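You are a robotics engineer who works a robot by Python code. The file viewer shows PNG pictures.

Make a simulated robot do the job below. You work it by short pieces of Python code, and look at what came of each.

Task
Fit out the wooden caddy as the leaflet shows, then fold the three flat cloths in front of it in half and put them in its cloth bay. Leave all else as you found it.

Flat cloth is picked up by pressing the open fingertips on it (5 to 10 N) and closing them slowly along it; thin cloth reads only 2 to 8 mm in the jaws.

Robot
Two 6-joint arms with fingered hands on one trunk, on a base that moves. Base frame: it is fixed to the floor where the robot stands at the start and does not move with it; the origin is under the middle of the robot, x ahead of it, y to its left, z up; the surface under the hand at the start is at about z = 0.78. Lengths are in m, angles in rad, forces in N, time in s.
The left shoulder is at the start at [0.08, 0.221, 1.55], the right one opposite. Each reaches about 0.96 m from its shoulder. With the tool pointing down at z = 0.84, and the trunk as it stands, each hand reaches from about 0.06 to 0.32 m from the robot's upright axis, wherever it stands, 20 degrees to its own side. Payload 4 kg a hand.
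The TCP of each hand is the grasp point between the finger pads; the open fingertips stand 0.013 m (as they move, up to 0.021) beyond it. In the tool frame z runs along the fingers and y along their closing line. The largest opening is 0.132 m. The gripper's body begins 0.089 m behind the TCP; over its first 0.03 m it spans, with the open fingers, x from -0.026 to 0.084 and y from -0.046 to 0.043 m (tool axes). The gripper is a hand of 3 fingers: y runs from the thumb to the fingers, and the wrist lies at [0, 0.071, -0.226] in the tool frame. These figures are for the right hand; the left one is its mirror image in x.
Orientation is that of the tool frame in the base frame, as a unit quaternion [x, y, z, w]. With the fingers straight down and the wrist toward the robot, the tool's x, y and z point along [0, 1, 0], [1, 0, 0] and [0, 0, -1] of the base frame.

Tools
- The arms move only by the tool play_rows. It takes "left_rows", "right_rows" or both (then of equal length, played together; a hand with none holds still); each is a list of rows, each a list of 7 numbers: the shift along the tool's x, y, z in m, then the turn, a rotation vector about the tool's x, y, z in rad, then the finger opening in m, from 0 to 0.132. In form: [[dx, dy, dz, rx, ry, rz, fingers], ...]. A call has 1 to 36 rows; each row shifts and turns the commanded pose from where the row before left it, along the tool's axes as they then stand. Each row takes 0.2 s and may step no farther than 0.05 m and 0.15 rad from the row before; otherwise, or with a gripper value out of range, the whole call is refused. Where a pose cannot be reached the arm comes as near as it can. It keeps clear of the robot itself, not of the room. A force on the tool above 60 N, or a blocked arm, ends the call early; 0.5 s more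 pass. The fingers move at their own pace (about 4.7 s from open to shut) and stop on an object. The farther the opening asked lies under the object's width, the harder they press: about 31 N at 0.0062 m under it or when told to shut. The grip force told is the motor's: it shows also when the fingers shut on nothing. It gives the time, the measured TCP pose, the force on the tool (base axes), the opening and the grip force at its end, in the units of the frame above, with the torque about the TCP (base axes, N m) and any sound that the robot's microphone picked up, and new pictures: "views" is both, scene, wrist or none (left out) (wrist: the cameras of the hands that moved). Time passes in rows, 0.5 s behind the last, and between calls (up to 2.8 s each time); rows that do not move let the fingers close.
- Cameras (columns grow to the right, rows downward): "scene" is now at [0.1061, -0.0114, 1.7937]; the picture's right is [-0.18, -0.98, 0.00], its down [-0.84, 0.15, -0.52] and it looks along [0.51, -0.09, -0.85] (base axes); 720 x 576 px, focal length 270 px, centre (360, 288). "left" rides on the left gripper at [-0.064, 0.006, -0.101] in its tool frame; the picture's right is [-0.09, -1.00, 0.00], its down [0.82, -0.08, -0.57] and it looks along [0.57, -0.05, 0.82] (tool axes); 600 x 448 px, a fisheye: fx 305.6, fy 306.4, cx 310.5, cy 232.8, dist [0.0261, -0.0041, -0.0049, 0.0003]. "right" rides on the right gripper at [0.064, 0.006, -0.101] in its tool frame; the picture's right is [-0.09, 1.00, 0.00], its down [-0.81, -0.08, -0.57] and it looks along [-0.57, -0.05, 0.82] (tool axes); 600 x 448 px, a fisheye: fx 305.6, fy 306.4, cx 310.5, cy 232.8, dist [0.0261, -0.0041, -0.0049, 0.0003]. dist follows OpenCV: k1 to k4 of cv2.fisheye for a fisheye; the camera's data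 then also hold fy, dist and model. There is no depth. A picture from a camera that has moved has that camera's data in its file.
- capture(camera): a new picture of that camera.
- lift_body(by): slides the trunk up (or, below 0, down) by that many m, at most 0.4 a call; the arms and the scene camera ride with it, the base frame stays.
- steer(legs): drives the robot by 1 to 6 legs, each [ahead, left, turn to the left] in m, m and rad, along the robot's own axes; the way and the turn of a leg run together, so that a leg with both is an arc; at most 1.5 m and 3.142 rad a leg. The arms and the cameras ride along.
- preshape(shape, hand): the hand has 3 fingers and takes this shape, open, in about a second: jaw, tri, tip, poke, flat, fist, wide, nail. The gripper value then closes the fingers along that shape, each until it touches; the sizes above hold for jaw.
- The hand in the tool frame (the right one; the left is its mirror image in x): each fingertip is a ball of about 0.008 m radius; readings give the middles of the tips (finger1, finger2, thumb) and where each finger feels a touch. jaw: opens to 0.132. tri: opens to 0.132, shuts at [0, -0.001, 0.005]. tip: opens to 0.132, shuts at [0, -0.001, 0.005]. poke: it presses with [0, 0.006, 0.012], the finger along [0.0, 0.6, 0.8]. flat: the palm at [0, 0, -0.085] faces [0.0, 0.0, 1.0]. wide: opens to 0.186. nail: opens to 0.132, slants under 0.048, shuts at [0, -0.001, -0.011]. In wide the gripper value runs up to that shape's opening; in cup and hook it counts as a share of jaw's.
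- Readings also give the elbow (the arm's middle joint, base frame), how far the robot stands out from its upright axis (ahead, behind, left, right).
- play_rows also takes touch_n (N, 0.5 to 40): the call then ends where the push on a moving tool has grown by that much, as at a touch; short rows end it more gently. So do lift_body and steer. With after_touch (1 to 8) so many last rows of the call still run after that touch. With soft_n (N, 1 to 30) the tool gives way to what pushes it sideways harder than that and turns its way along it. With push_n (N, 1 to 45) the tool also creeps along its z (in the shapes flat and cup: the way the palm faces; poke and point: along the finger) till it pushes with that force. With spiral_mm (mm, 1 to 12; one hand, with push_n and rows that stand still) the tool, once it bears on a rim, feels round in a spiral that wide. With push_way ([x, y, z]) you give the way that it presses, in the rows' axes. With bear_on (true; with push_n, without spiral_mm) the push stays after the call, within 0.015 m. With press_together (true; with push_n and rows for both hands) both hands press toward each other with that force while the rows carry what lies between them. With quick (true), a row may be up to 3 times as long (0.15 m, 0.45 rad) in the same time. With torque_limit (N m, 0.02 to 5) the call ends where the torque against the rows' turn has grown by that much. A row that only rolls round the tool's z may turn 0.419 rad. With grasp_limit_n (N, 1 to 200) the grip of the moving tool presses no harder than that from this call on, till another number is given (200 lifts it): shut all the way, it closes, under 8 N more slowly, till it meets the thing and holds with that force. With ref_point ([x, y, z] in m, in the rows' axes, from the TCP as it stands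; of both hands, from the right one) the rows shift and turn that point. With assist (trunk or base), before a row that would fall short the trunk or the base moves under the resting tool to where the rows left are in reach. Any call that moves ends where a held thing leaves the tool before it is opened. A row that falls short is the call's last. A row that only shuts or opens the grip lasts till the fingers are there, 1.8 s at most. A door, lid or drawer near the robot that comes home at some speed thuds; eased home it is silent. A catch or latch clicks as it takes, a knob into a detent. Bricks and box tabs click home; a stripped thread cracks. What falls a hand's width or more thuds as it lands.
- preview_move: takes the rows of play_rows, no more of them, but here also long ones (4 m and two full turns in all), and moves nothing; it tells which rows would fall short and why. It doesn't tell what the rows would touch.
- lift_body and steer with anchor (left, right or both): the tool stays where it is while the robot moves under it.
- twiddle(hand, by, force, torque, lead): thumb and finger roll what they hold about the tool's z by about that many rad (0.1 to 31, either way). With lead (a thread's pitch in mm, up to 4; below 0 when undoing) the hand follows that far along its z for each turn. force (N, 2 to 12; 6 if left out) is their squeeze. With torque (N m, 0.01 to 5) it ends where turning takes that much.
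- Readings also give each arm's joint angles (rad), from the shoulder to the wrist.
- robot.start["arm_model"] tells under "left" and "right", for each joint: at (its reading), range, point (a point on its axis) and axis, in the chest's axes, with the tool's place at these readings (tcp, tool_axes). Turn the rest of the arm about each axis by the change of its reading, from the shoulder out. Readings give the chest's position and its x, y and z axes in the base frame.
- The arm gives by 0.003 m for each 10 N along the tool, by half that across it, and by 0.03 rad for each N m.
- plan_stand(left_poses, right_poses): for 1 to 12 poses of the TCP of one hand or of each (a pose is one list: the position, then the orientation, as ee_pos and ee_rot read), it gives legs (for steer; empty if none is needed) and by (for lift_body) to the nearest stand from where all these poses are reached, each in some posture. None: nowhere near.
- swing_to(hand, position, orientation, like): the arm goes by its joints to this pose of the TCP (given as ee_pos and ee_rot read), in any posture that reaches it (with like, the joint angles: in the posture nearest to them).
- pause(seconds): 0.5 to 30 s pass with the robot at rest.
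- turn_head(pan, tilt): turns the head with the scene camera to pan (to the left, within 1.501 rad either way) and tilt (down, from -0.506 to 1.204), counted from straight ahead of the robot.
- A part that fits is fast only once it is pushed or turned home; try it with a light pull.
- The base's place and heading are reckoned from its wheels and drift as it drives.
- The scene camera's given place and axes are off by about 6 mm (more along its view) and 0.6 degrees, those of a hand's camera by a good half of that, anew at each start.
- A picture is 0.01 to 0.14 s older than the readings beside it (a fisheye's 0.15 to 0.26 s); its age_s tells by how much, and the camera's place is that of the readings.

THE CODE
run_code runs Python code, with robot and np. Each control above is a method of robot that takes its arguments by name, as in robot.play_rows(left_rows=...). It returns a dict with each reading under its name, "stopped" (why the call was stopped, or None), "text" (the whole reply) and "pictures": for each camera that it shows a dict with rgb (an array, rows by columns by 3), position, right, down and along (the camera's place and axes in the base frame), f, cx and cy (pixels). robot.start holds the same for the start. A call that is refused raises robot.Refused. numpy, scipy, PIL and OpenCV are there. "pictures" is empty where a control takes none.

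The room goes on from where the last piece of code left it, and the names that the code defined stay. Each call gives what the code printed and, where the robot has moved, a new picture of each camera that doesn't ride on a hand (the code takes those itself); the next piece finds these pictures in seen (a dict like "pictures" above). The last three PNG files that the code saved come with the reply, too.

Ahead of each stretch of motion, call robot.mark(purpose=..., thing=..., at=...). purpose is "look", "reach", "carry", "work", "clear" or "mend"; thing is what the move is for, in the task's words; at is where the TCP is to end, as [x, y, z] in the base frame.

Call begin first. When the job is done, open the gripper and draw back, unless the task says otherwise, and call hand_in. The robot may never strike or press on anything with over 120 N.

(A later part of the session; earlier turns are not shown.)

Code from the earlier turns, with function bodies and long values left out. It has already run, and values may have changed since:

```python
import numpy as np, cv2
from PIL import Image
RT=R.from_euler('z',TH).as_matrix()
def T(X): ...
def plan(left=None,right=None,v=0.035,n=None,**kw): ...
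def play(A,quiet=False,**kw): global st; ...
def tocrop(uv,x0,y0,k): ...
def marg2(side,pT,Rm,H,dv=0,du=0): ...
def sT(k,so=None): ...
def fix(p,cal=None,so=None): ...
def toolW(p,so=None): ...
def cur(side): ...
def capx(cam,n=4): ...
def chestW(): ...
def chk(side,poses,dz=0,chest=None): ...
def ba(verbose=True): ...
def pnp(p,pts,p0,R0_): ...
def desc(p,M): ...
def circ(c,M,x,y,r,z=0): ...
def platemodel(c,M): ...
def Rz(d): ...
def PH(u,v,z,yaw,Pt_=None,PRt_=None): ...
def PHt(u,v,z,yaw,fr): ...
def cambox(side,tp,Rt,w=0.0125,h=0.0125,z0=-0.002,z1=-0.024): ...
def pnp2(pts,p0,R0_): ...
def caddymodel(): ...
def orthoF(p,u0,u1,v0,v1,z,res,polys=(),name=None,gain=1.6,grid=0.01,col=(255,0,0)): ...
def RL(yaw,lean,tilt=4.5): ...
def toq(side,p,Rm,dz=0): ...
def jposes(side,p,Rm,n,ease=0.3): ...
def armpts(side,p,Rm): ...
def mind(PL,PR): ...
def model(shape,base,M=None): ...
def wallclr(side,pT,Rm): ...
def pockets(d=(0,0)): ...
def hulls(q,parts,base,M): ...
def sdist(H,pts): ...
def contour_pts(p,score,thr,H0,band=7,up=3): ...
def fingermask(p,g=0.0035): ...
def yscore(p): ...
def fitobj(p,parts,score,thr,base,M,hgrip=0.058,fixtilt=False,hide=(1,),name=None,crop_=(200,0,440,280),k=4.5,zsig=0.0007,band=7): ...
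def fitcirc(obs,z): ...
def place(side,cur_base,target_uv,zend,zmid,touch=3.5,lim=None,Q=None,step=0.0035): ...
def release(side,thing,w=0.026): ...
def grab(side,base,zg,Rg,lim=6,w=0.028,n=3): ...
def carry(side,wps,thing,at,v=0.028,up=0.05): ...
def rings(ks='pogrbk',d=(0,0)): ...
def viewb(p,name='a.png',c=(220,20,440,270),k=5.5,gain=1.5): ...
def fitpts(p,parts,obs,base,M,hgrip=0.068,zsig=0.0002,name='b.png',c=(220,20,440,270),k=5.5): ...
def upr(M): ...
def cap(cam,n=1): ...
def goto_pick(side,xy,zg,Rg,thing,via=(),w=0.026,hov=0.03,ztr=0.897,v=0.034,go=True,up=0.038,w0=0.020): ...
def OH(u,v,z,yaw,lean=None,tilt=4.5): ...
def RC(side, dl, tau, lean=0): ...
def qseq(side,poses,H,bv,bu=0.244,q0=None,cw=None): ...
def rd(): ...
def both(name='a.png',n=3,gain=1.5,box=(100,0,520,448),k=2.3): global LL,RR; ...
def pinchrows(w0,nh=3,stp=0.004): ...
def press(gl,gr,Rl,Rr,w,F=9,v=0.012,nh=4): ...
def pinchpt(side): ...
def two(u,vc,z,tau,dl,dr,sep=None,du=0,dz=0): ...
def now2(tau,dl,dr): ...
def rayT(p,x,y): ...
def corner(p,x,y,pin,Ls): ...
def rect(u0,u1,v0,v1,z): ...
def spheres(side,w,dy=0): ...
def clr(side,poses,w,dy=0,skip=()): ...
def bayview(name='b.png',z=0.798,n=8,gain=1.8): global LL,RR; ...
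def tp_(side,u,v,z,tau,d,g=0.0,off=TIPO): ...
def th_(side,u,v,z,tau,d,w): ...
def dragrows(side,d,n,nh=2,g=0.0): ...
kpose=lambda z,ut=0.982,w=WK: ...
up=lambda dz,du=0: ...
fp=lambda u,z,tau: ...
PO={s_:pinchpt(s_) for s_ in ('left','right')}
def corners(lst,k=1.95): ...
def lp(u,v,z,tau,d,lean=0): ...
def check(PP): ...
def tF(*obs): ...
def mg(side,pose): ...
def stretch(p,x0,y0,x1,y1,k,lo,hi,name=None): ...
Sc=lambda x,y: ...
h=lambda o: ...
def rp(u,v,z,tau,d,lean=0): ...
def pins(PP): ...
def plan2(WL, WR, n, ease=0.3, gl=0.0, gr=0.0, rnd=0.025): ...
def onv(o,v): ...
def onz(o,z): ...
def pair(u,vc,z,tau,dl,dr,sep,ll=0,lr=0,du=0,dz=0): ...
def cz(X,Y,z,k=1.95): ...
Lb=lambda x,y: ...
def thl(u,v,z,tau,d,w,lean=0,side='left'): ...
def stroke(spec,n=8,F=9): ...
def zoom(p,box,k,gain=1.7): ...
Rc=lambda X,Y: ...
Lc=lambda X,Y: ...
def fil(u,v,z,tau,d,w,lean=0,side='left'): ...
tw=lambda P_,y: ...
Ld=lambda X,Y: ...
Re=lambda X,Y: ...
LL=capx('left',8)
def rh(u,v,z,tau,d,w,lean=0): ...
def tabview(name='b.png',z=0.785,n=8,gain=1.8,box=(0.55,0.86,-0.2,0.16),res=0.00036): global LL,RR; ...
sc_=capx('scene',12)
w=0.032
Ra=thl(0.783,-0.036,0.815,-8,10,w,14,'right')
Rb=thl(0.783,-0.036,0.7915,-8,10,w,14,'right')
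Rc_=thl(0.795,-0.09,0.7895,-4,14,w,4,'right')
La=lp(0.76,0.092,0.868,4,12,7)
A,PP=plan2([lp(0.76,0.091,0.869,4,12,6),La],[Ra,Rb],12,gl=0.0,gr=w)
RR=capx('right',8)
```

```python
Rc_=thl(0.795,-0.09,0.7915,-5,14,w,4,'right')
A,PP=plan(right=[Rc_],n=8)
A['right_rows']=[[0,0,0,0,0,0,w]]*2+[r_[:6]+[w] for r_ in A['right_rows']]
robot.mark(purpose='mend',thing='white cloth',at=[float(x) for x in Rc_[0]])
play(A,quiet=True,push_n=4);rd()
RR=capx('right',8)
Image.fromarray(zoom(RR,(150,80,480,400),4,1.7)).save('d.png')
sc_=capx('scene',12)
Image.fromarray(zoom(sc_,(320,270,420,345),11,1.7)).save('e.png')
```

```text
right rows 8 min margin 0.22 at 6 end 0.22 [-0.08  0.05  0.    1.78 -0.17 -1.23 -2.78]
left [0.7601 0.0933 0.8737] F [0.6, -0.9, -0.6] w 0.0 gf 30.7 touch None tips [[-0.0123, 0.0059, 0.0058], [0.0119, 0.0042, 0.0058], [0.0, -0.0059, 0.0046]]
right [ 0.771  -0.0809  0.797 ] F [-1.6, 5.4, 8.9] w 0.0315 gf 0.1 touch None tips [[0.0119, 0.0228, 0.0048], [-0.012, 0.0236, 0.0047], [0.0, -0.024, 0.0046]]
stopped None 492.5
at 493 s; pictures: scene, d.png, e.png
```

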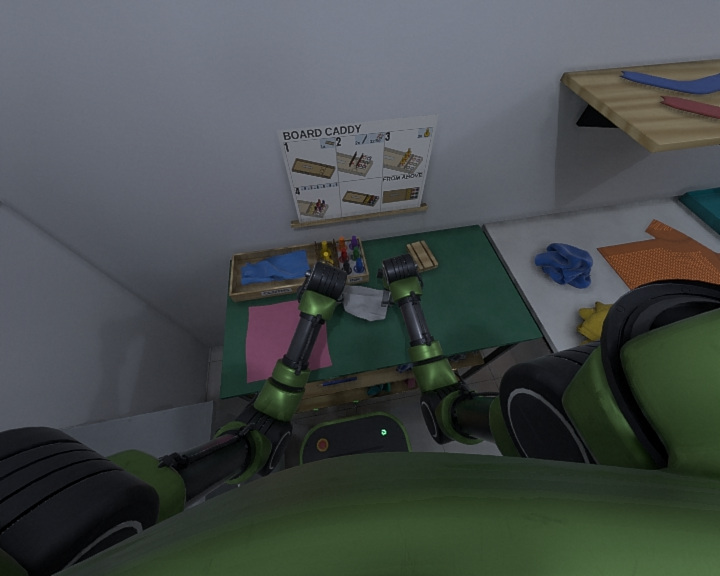

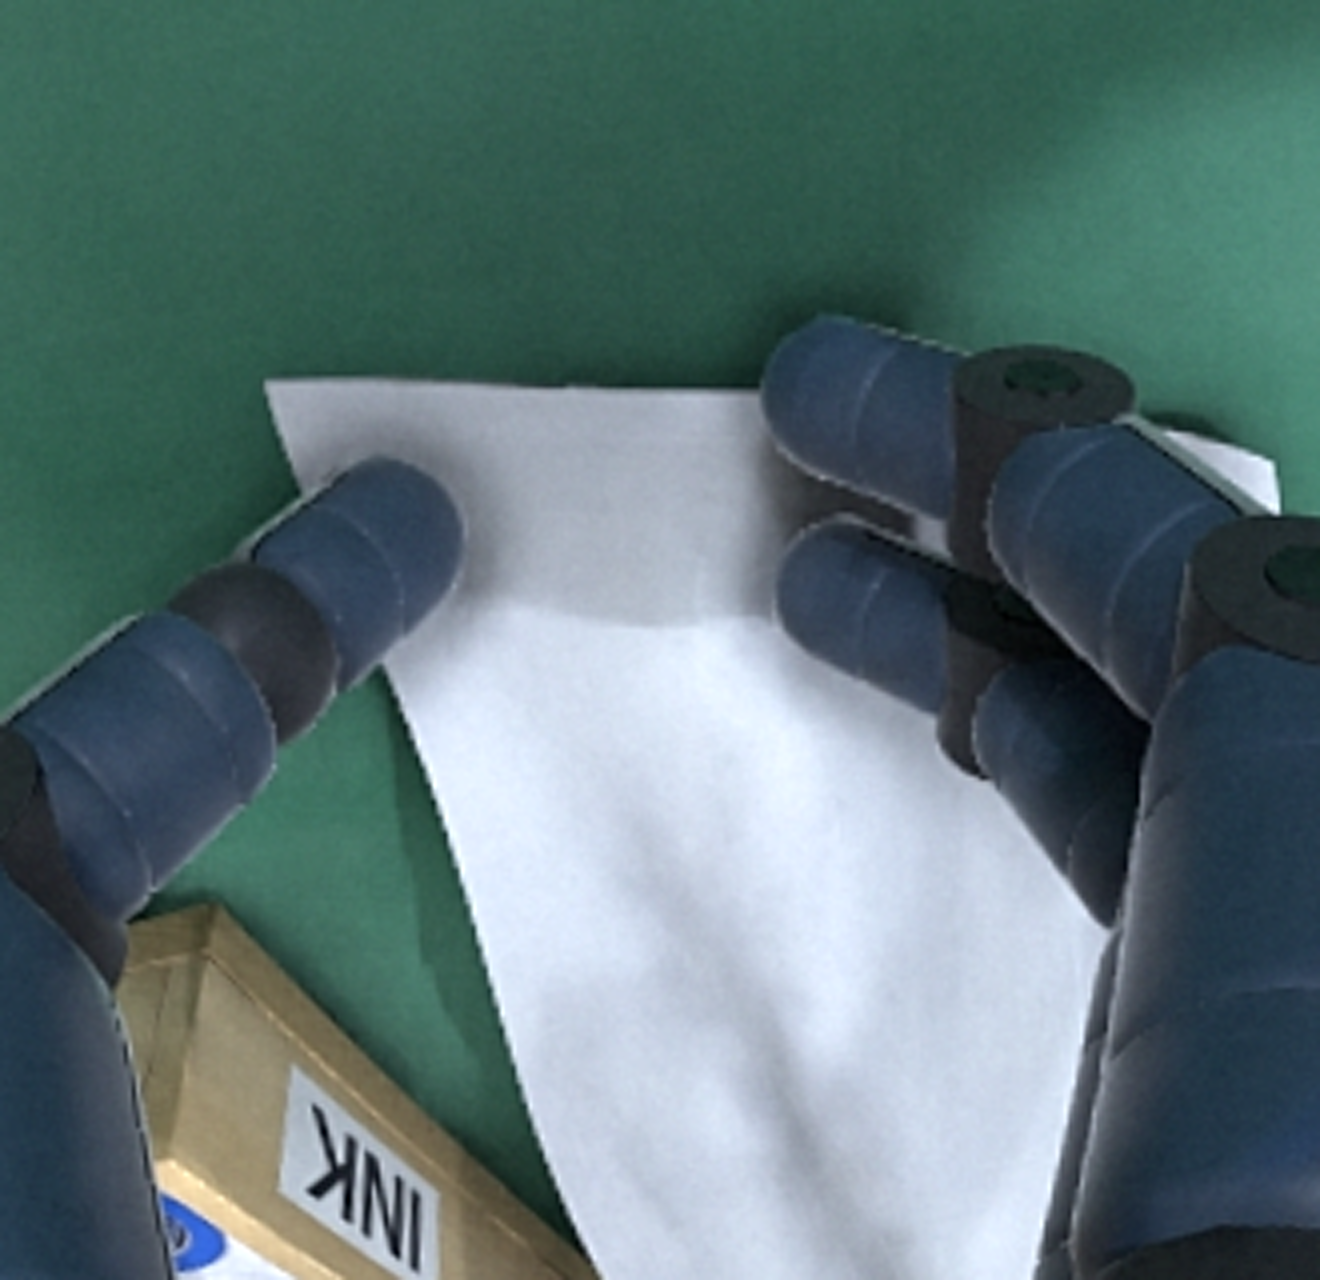

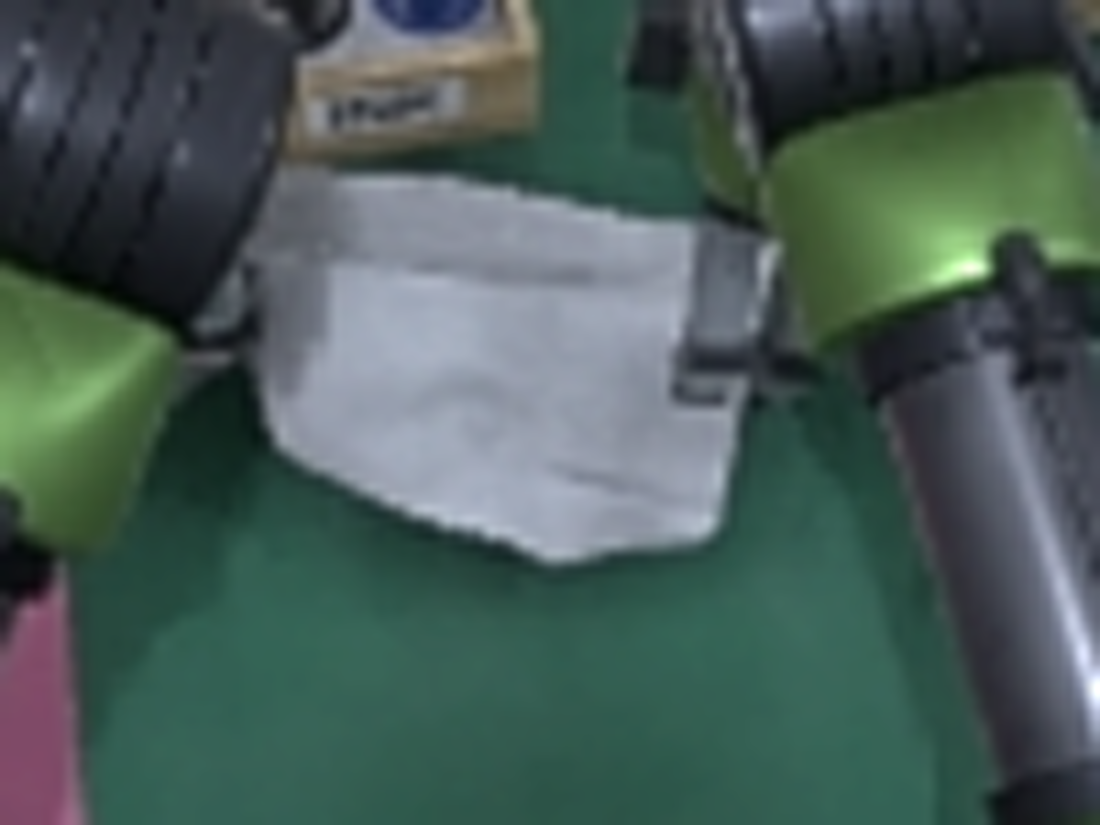

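```python
p,M=cur('right');th=T(p+M@np.array([0,-0.025,0.004]));print(th)
Rd=thl(th[0],th[1]+0.002,0.7905,-1.5,21,w,0,'right')
A,PP=plan(right=[Rd],n=3)
A['right_rows']=[r_[:6]+[w] for r_ in A['right_rows']]+[[0,0,0,0,0,0,w]]*2
play(A,quiet=True,push_n=8);rd()
play({'right_rows':[[0,0,0,0,0,0,0.0]]*3},quiet=True);rd()
RR=capx('right',8)
Image.fromarray(zoom(RR,(150,80,480,400),4,1.7)).save('d.png')
```

```text
[ 0.79505694 -0.08653409  0.79096576]
right rows 3 min margin 0.28 at 0 end 0.41 [-0.16  0.04  0.    1.77 -0.35 -1.23 -2.59]
left [0.7603 0.093  0.8737] F [0.7, -1.1, -0.6] w 0.0 gf 31.2 touch None tips [[-0.0123, 0.0059, 0.0058], [0.0119, 0.0042, 0.0058], [0.0, -0.0059, 0.0046]]
right [ 0.7713 -0.0771  0.7956] F [-2.2, 2.7, 7.3] w 0.0321 gf 0.1 touch None tips [[0.0119, 0.0228, 0.0048], [-0.012, 0.0236, 0.0047], [-0.0001, -0.0257, 0.0038]]
stopped None 494.0
left [0.7598 0.0927 0.8736] F [0.7, -2.4, -1.0] w 0.0 gf 31.1 touch None tips [[-0.0123, 0.0059, 0.0058], [0.0119, 0.0042, 0.0058], [0.0, -0.0059, 0.0046]]
right [ 0.7714 -0.0785  0.7936] F [-0.3, 0.1, 3.4] w 0.0057 gf 31.3 touch None tips [[0.0117, -0.0064, 0.0005], [-0.0121, -0.0015, 0.0009], [0.0003, -0.0074, -0.0014]]
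stopped None 496.9
at 497 s; pictures: scene, d.png
```

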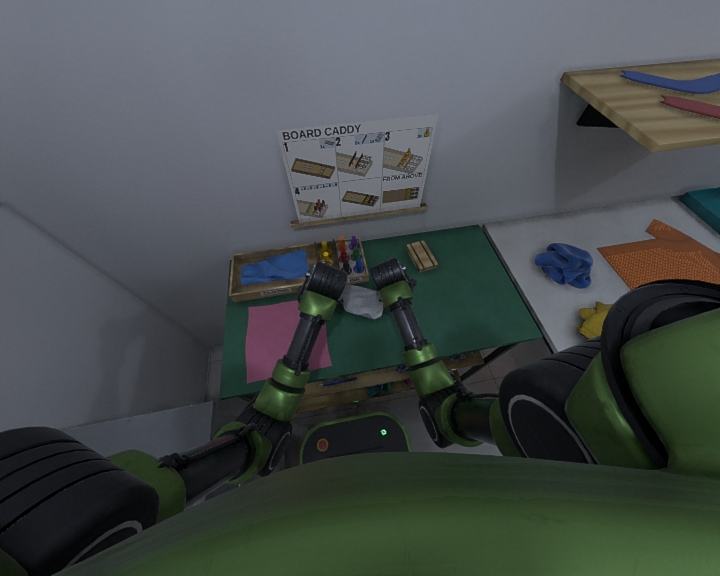

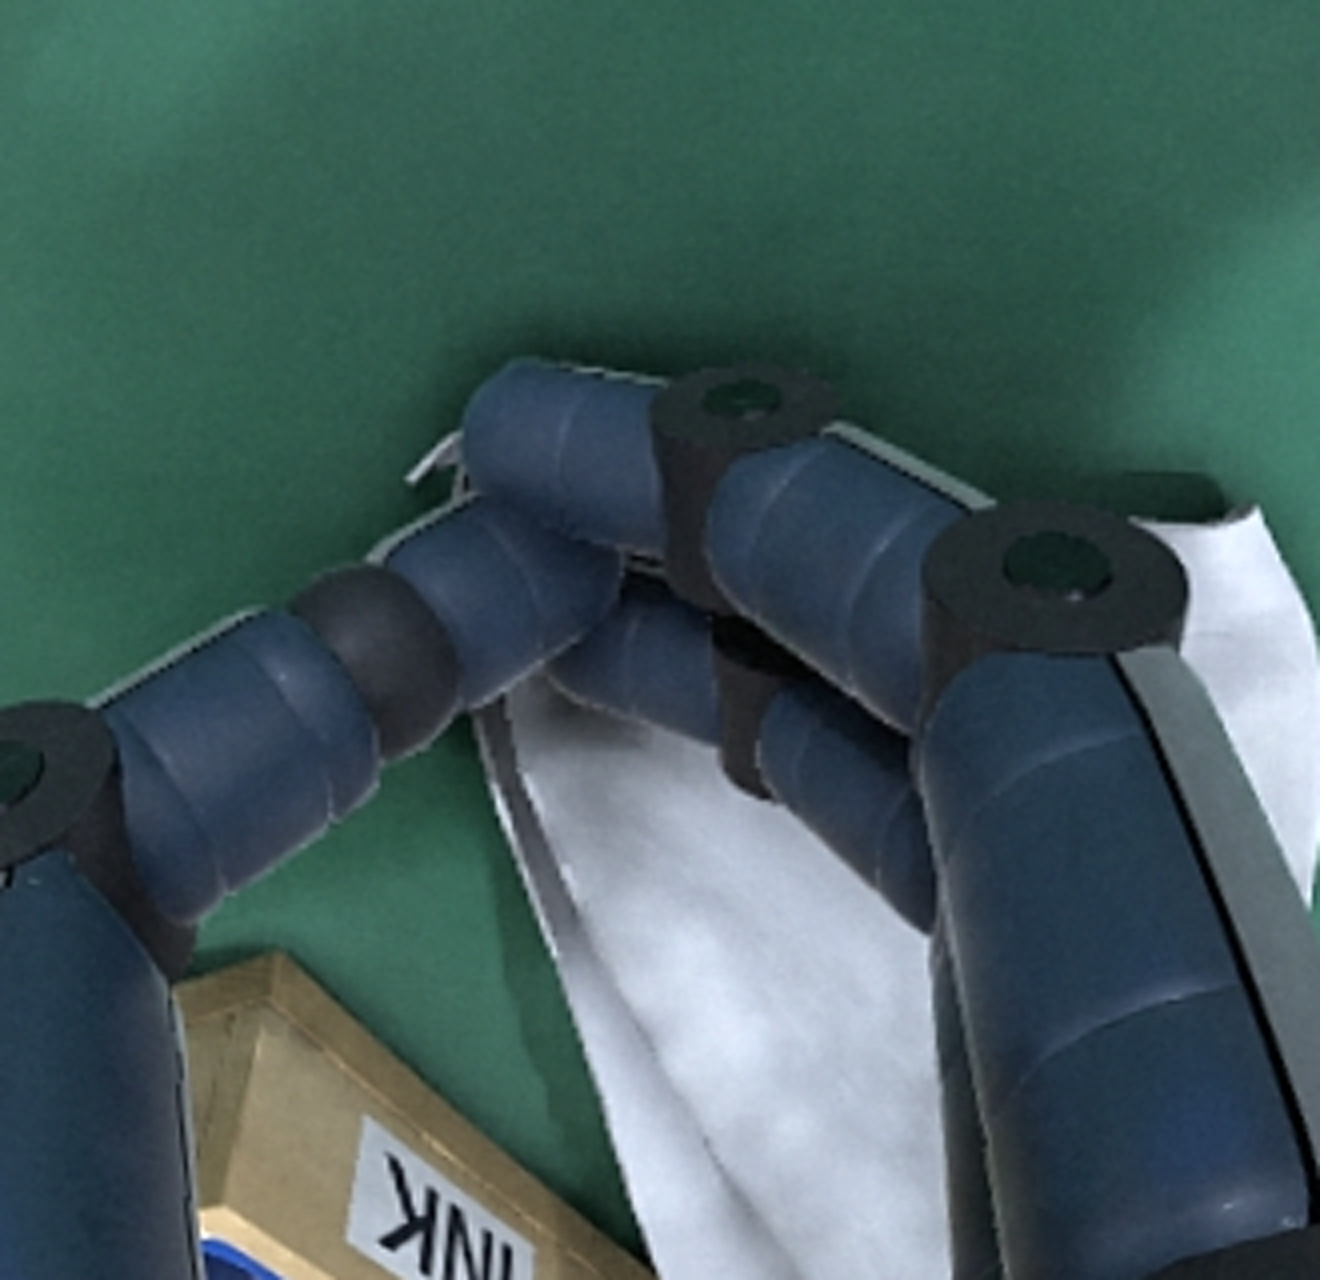

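```python
PO['right']=np.array([0,-0.005,0.003])
p,M=cur('right')
WR=[(p+RT@np.array([0,0.008,0.03]),M,0.0)]
pl,Ml=cur('left');WL=[(pl+RT@np.array([0,-0.004,0.0]),Ml,0.0)]
A,PP=plan2(WL,WR,4)
play(A,quiet=True);rd()
RR=capx('right',8)
Image.fromarray(zoom(RR,(150,80,480,400),4,1.7)).save('d.png')
```

```text
left [0.76   0.0893 0.8734] F [-0.2, -1.3, -0.7] w 0.0 gf 31.2 touch None tips [[-0.0123, 0.0059, 0.0058], [0.0119, 0.0042, 0.0058], [0.0, -0.0059, 0.0046]]
right [ 0.7714 -0.0705  0.8222] F [0.6, 0.0, 0.2] w 0.0002 gf 0.1 touch None tips [[0.0131, 0.0003, 0.0031], [-0.0122, 0.0017, 0.0042], [-0.0001, -0.0122, 0.0036]]
stopped stopped in row 4 (right hand): the held thing left the tool; the commanded pose is now the measured one 498.2
at 498 s; pictures: scene, d.png
```

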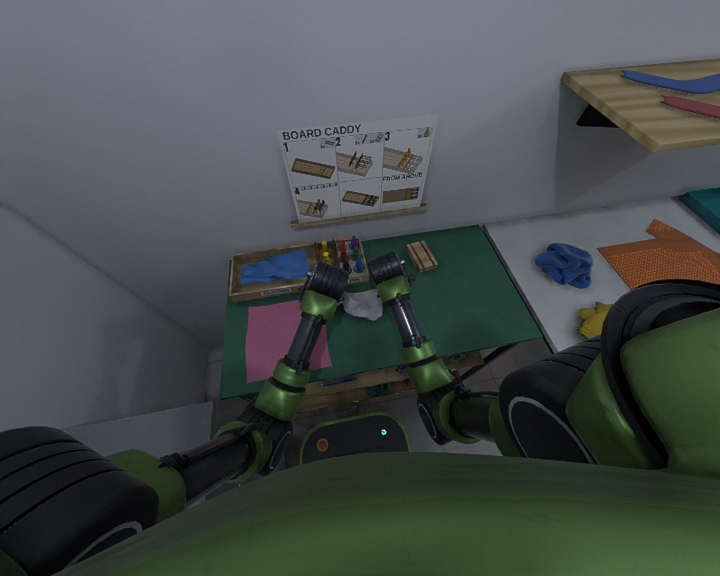

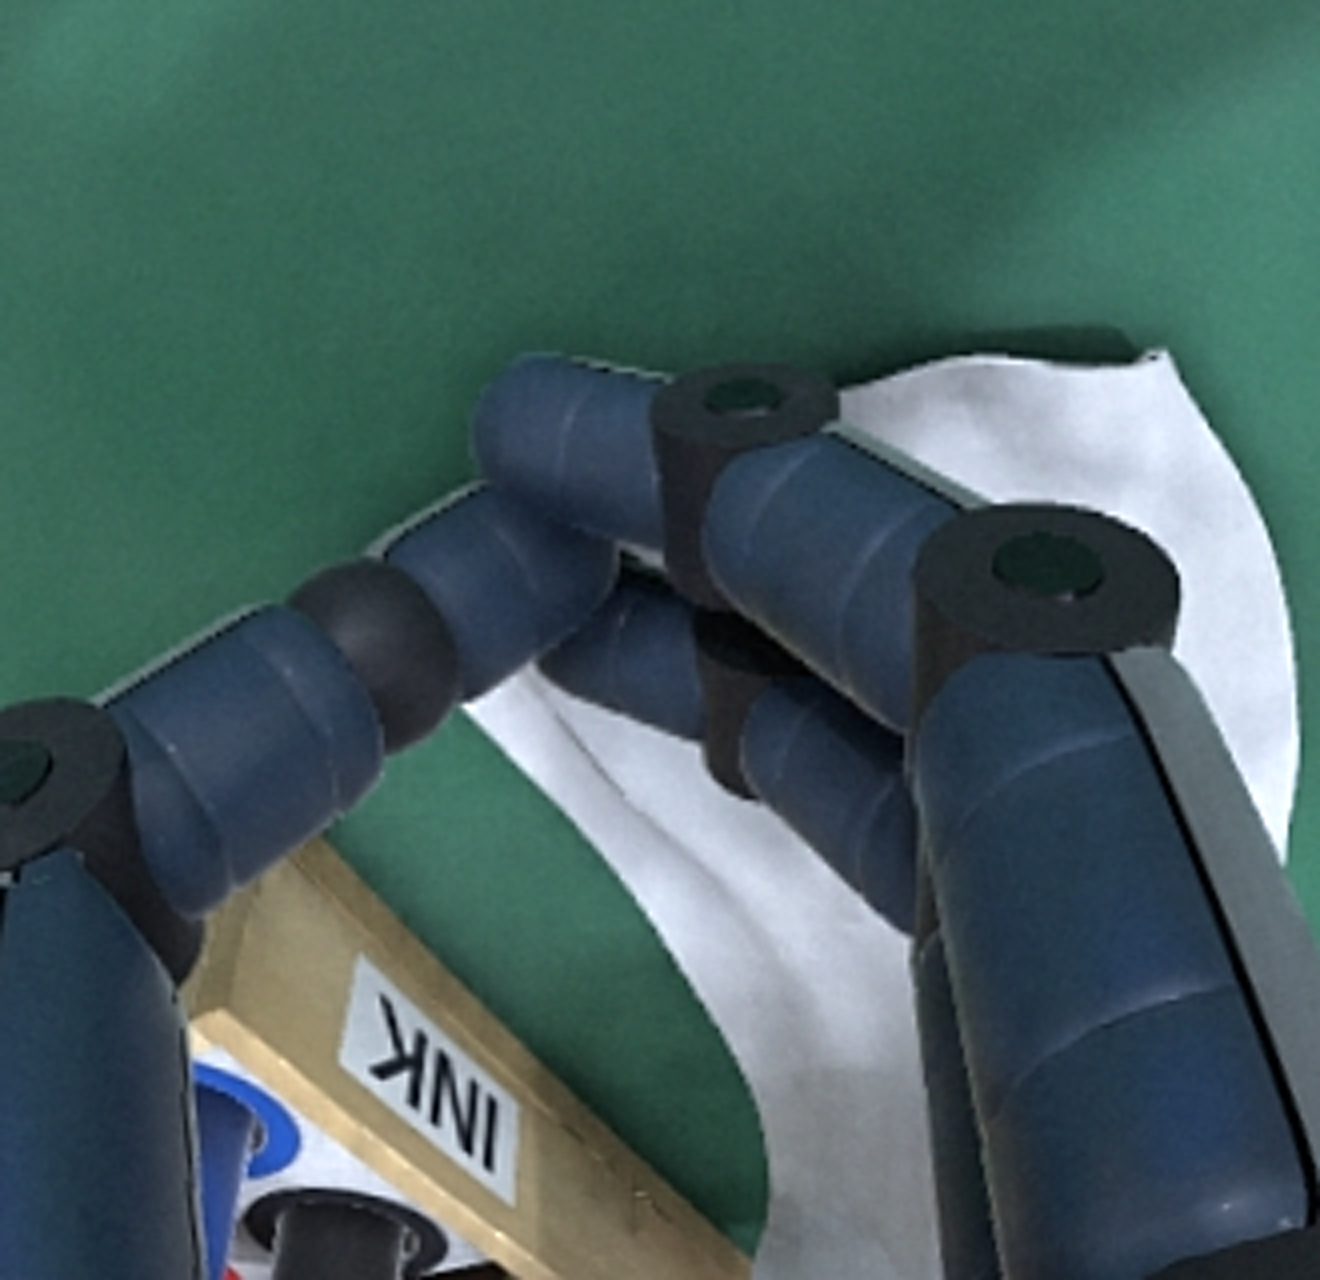

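```python
w=0.062
Ra=rh(0.762,-0.066,0.828,-1,16,w,4)
A,PP=plan(right=[Ra],n=3)
A['right_rows']=[r_[:6]+[w] for r_ in A['right_rows']]+[[0,0,0,0,0,0,w]]
print(mind([cur('left')]*3,PP['right']))
robot.mark(purpose='mend',thing='white cloth',at=[float(x) for x in Ra[0]])
play(A,quiet=True);rd()
RR=capx('right',8)
Image.fromarray(zoom(RR,(150,80,480,400),4,1.7)).save('d.png')
Image.fromarray(orthoF(RR,0.66,0.85,-0.12,0.06,0.785,0.0002,gain=1.7,grid=0.02)).save('b.png')
```

```text
right rows 3 min margin 0.31 at 2 end 0.31 [-0.14  0.    0.    1.91 -0.23 -1.26 -2.69]
[0.15 0.16 0.16]
left [0.7598 0.089  0.8736] F [-0.4, -1.5, -1.2] w 0.0 gf 31.0 touch None tips [[-0.0123, 0.0059, 0.0058], [0.0119, 0.0042, 0.0058], [0.0, -0.0059, 0.0046]]
right [ 0.7623 -0.066   0.8281] F [0.4, -0.4, 0.5] w 0.0618 gf 0.1 touch None tips [[0.0124, 0.0393, 0.0055], [-0.0119, 0.0397, 0.0046], [0.0007, -0.04, 0.0045]]
stopped None 499.4
at 499 s; pictures: scene, d.png, b.png
```

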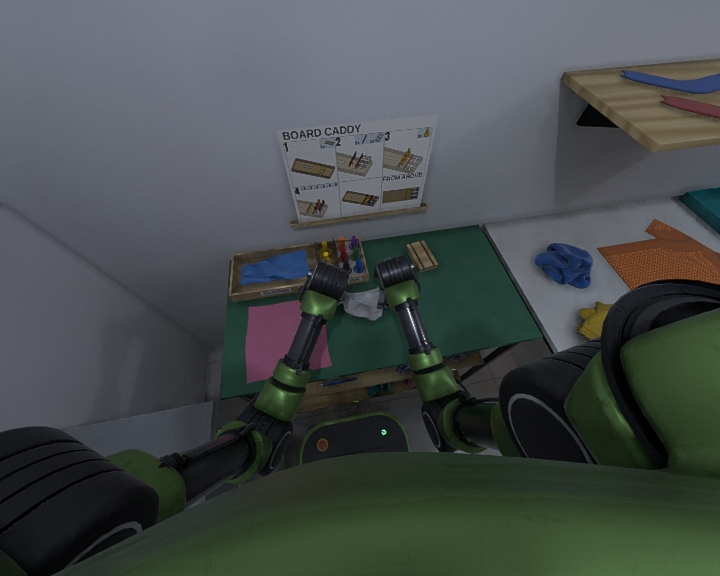

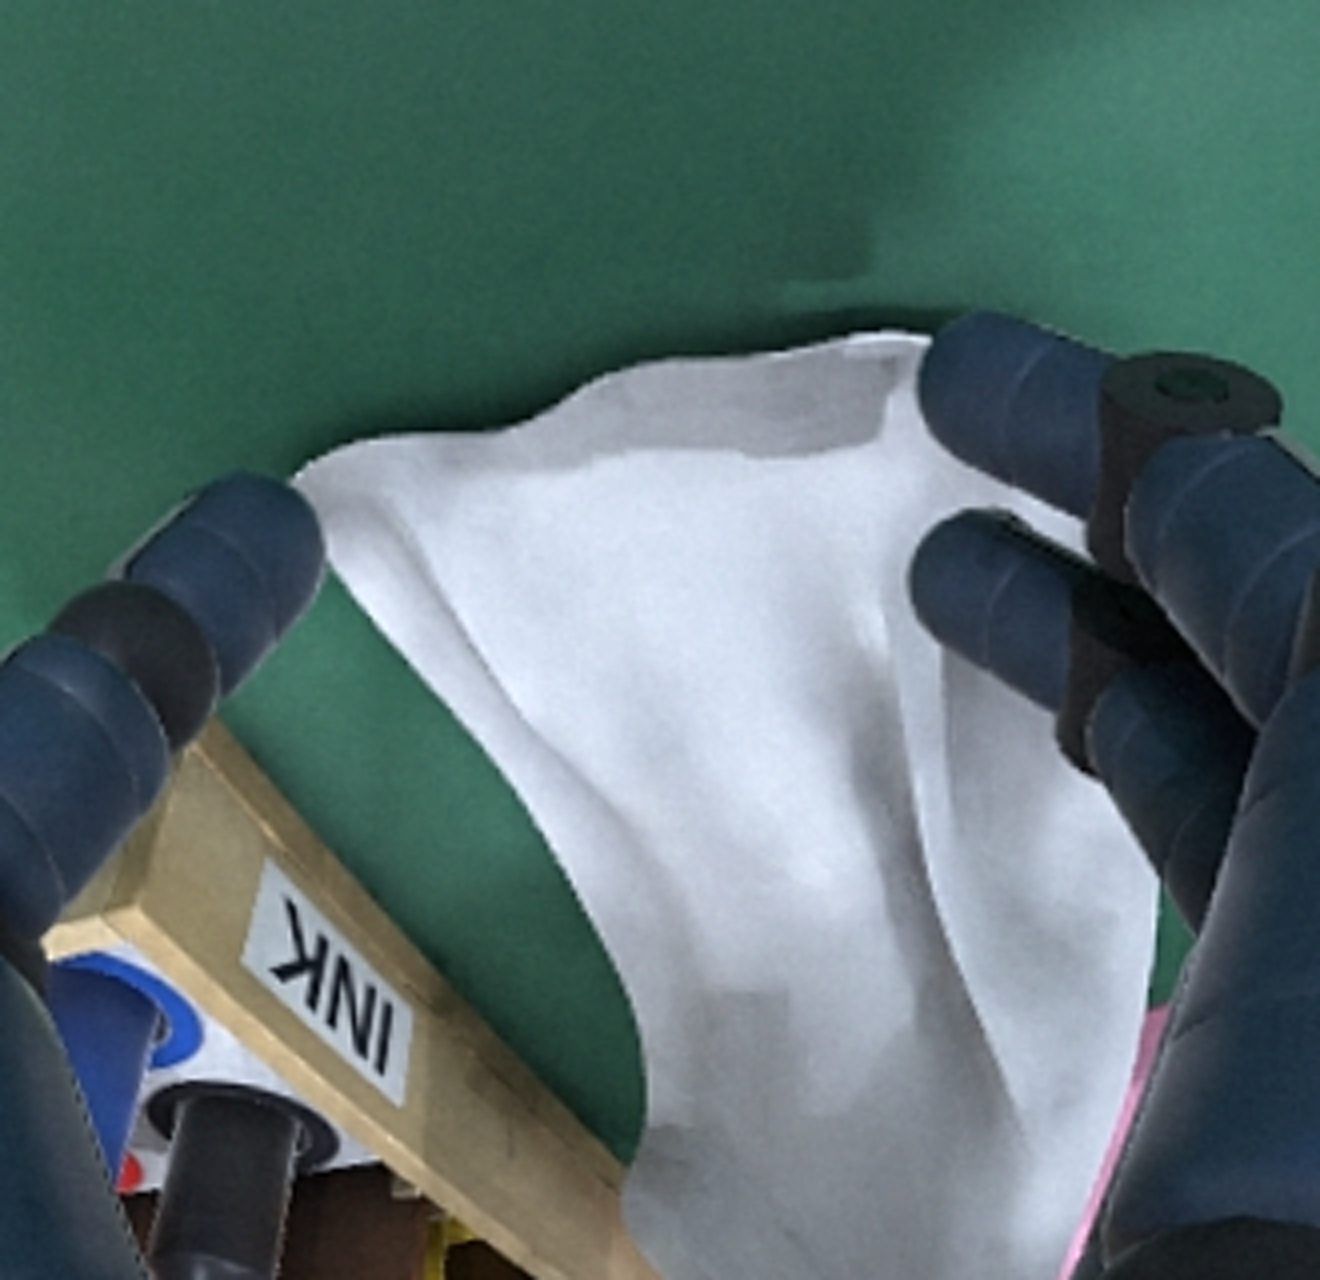

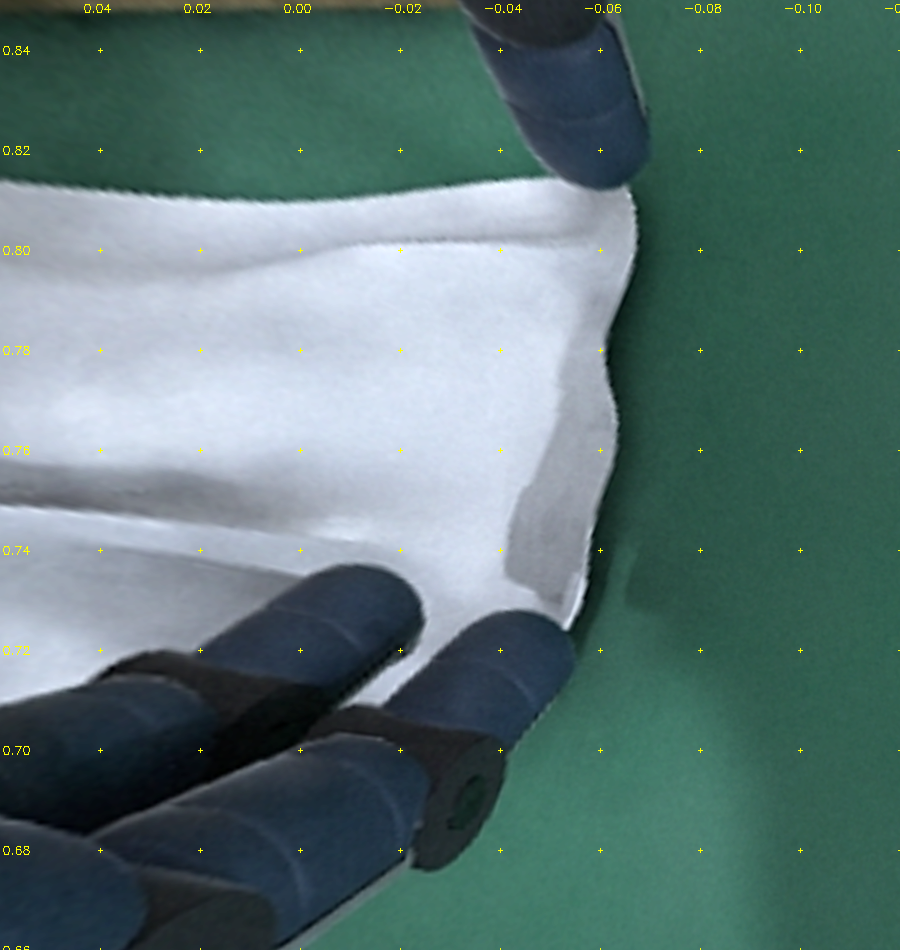

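```python
w=0.060
Ra=thl(0.805,-0.050,0.812,-1,9,w,2,'right');Rb=thl(0.805,-0.050,0.7935,-1,9,w,2,'right')
La=lp(0.768,0.088,0.845,4,10,17)
A,PP=plan2([lp(0.766,0.089,0.852,4,11,14),La],[Ra,Rb],7,gl=0.0,gr=w)
check(PP);print(clr('right',PP['right'],w),clr('left',PP['left'],0))
print(tw(Rb,[0.012,w/2+0.008,0.005]),tw(Rb,[-0.012,w/2+0.008,0.005]))
```

```text
left [0.64 0.64 0.64 0.64 0.64 0.63 0.63] dq 0.04 [-0.48  0.06  0.    1.86 -0.26 -1.14 -2.38]
right [0.3  0.29 0.27 0.25 0.24 0.25 0.25] dq 0.02 [-0.2   0.01  0.    1.81 -0.22 -1.17 -2.75]
arms [0.16 0.16 0.16 0.15 0.15 0.15 0.15]
[('table', (0.003, 6)), ('front', (0.0189, 6)), ('floor', (0.0293, 6))] [('table', (0.0513, 6)), ('pegs', (0.0593, 6)), ('front', (0.0602, 6))]
[ 0.7271 -0.0498  0.7934] [ 0.7308 -0.0261  0.7942]
at 499 s; pictures: none, as the robot has not moved
```

```python
robot.mark(purpose='mend',thing='white cloth',at=[float(x) for x in Rb[0]])
play(A,quiet=True)
play({'right_rows':[[0,0,0,0,0,0,w]]*4},quiet=True,push_n=9);rd()
RR=capx('right',8)
Image.fromarray(zoom(RR,(150,80,480,400),4,1.7)).save('e.png')
```

```text
left [0.7681 0.0898 0.8499] F [0.8, -0.3, 0.7] w 0.0 gf 30.9 touch None tips [[-0.0123, 0.0059, 0.0058], [0.0119, 0.0042, 0.0058], [0.0, -0.0059, 0.0046]]
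right [ 0.7667 -0.0438  0.7948] F [-0.6, -0.6, 9.1] w 0.0603 gf 0.2 touch None tips [[0.0114, 0.038, 0.0052], [-0.0126, 0.0372, 0.0056], [-0.0009, -0.0388, 0.0039]]
stopped None 502.1
at 502 s; pictures: scene, e.png
```

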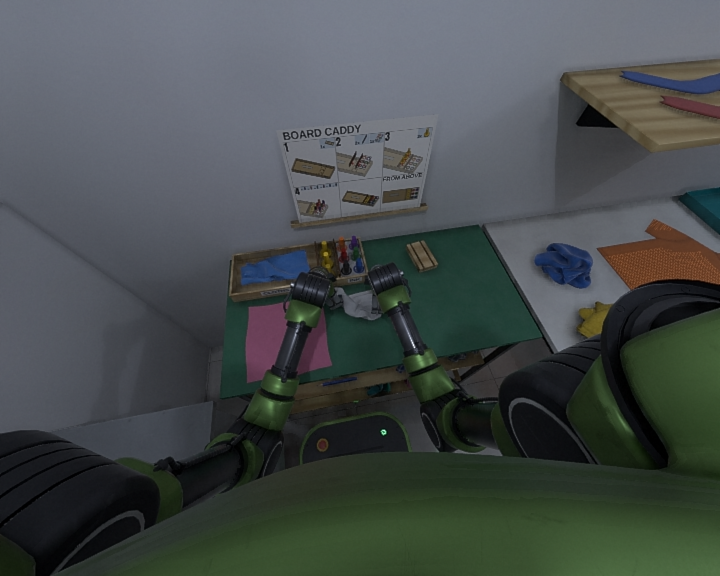

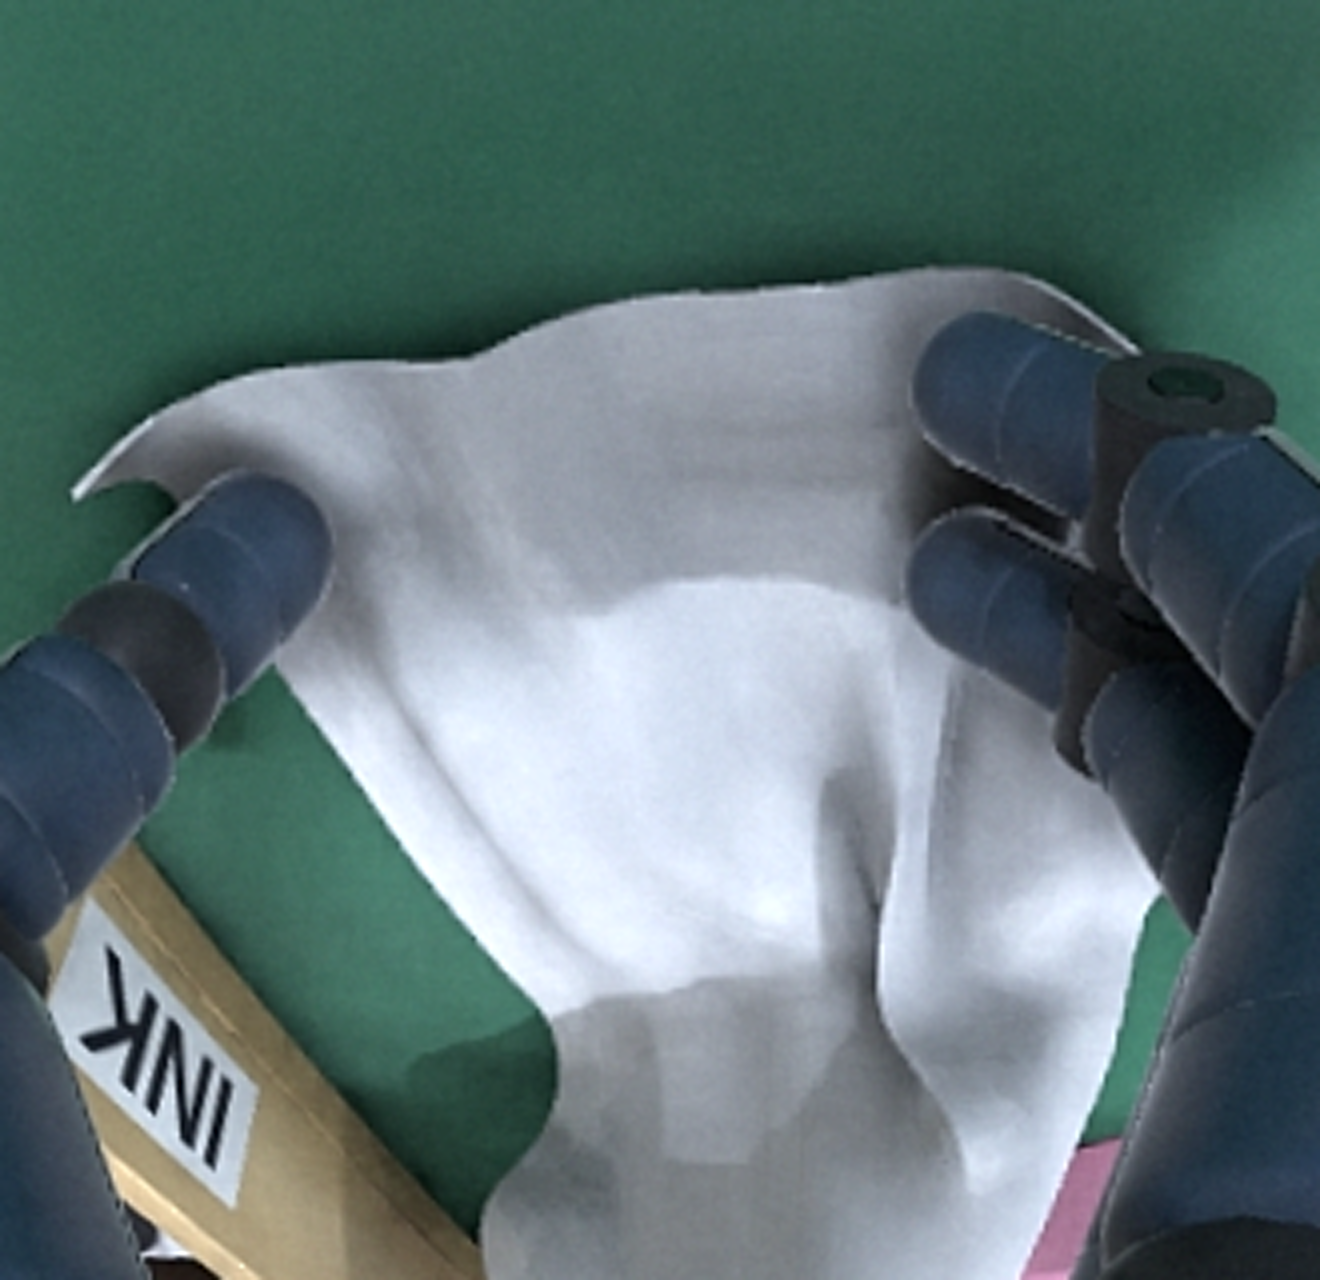

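```python
play({'right_rows':[[0,0,0,0,0,0,0.0]]*3},quiet=True);rd()
RR=capx('right',8)
Image.fromarray(zoom(RR,(150,80,480,400),4,1.7)).save('d.png')
```

```text
left [0.7682 0.0898 0.8497] F [0.4, -0.7, 0.7] w 0.0 gf 31.8 touch None tips [[-0.0123, 0.0059, 0.0058], [0.0119, 0.0042, 0.0058], [0.0, -0.0059, 0.0046]]
right [ 0.7659 -0.0432  0.7937] F [-0.9, 0.1, 7.6] w 0.0117 gf 30.3 touch None tips [[0.0124, 0.0024, 0.0001], [-0.0115, -0.0027, 0.0028], [0.0002, -0.0133, 0.0005]]
stopped None 505.8
at 506 s; pictures: scene, d.png
```

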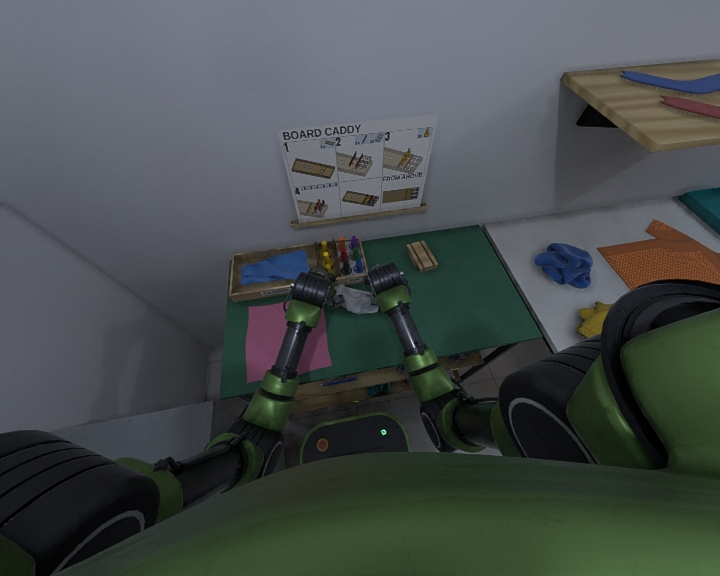

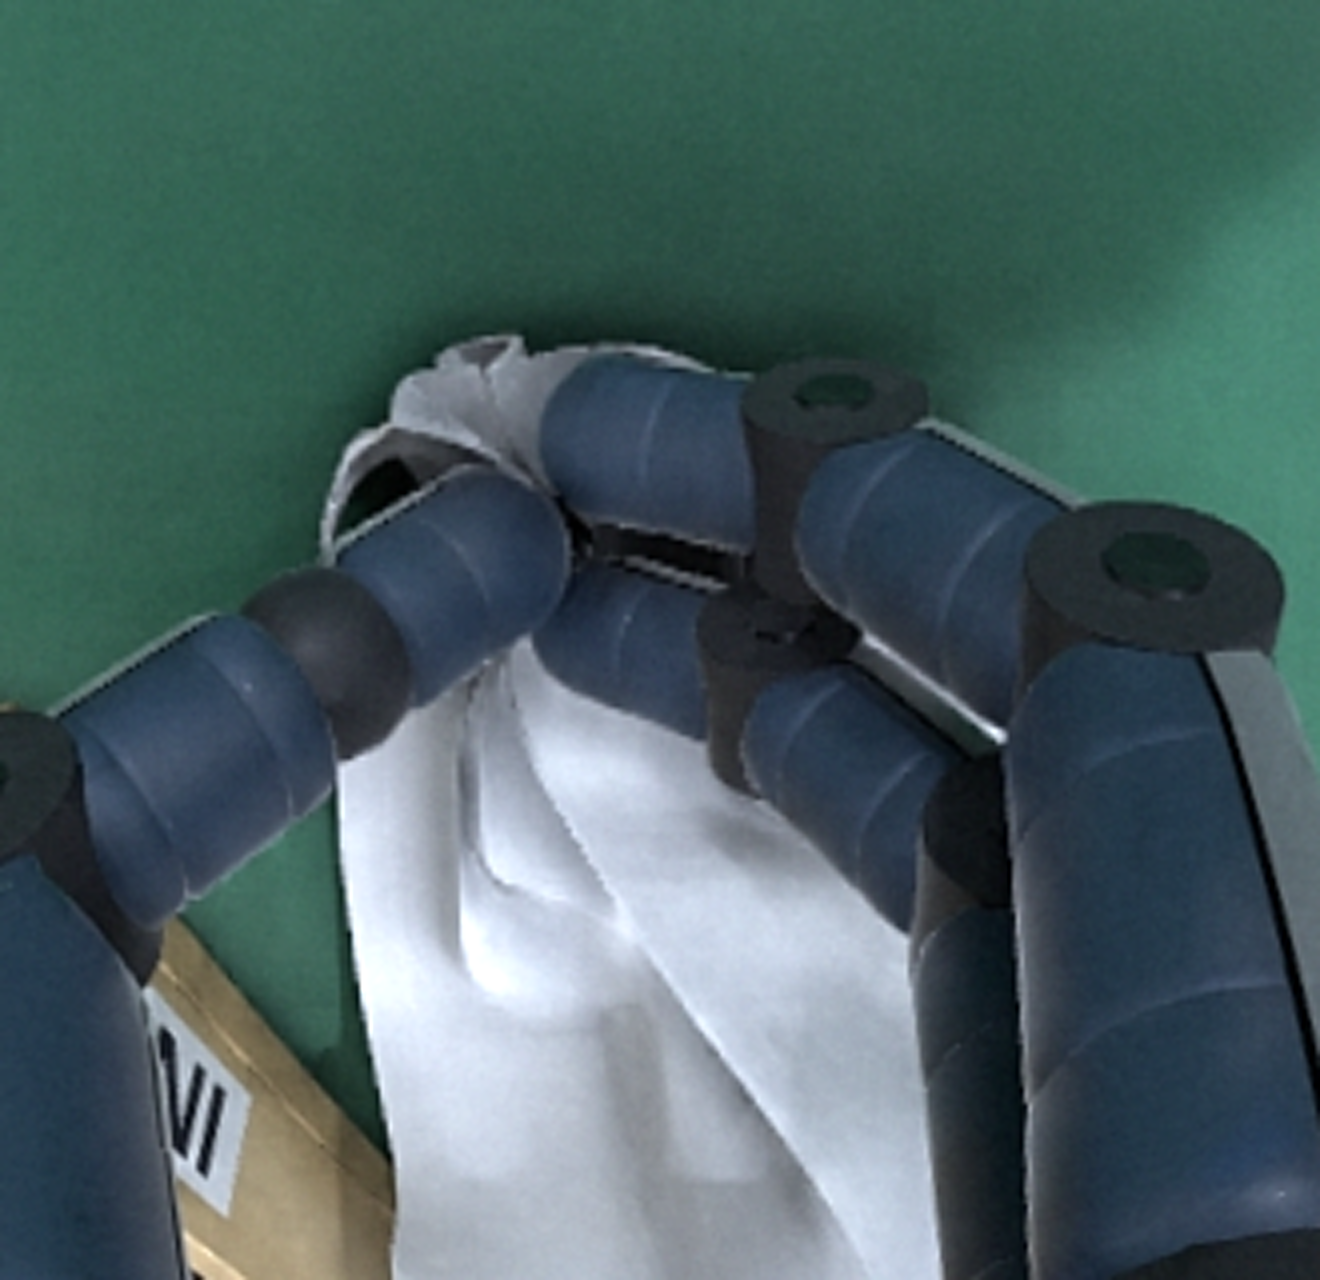

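```python
p,M=cur('right');d=M.T@np.array([0,0,1.0])
rows=[[*map(float,d*s_),0,0,0,0.0] for s_ in (0.002,0.003,0.005,0.008,0.008,0.006)]
play({'right_rows':rows},quiet=True);rd()
RR=capx('right',8)
Image.fromarray(zoom(RR,(150,80,480,400),4,1.7)).save('d.png')
```

```text
left [0.7685 0.0897 0.8496] F [0.3, -0.9, 0.6] w 0.0 gf 31.3 touch None tips [[-0.0123, 0.0059, 0.0058], [0.0119, 0.0042, 0.0058], [0.0, -0.0059, 0.0046]]
right [ 0.7659 -0.0434  0.8227] F [0.4, 0.1, 0.2] w 0.0095 gf 30.5 touch None tips [[0.0118, 0.0005, 0.0006], [-0.0117, -0.0021, 0.0026], [0.0002, -0.0133, 0.0005]]
stopped None 507.6
at 508 s; pictures: scene, d.png
```

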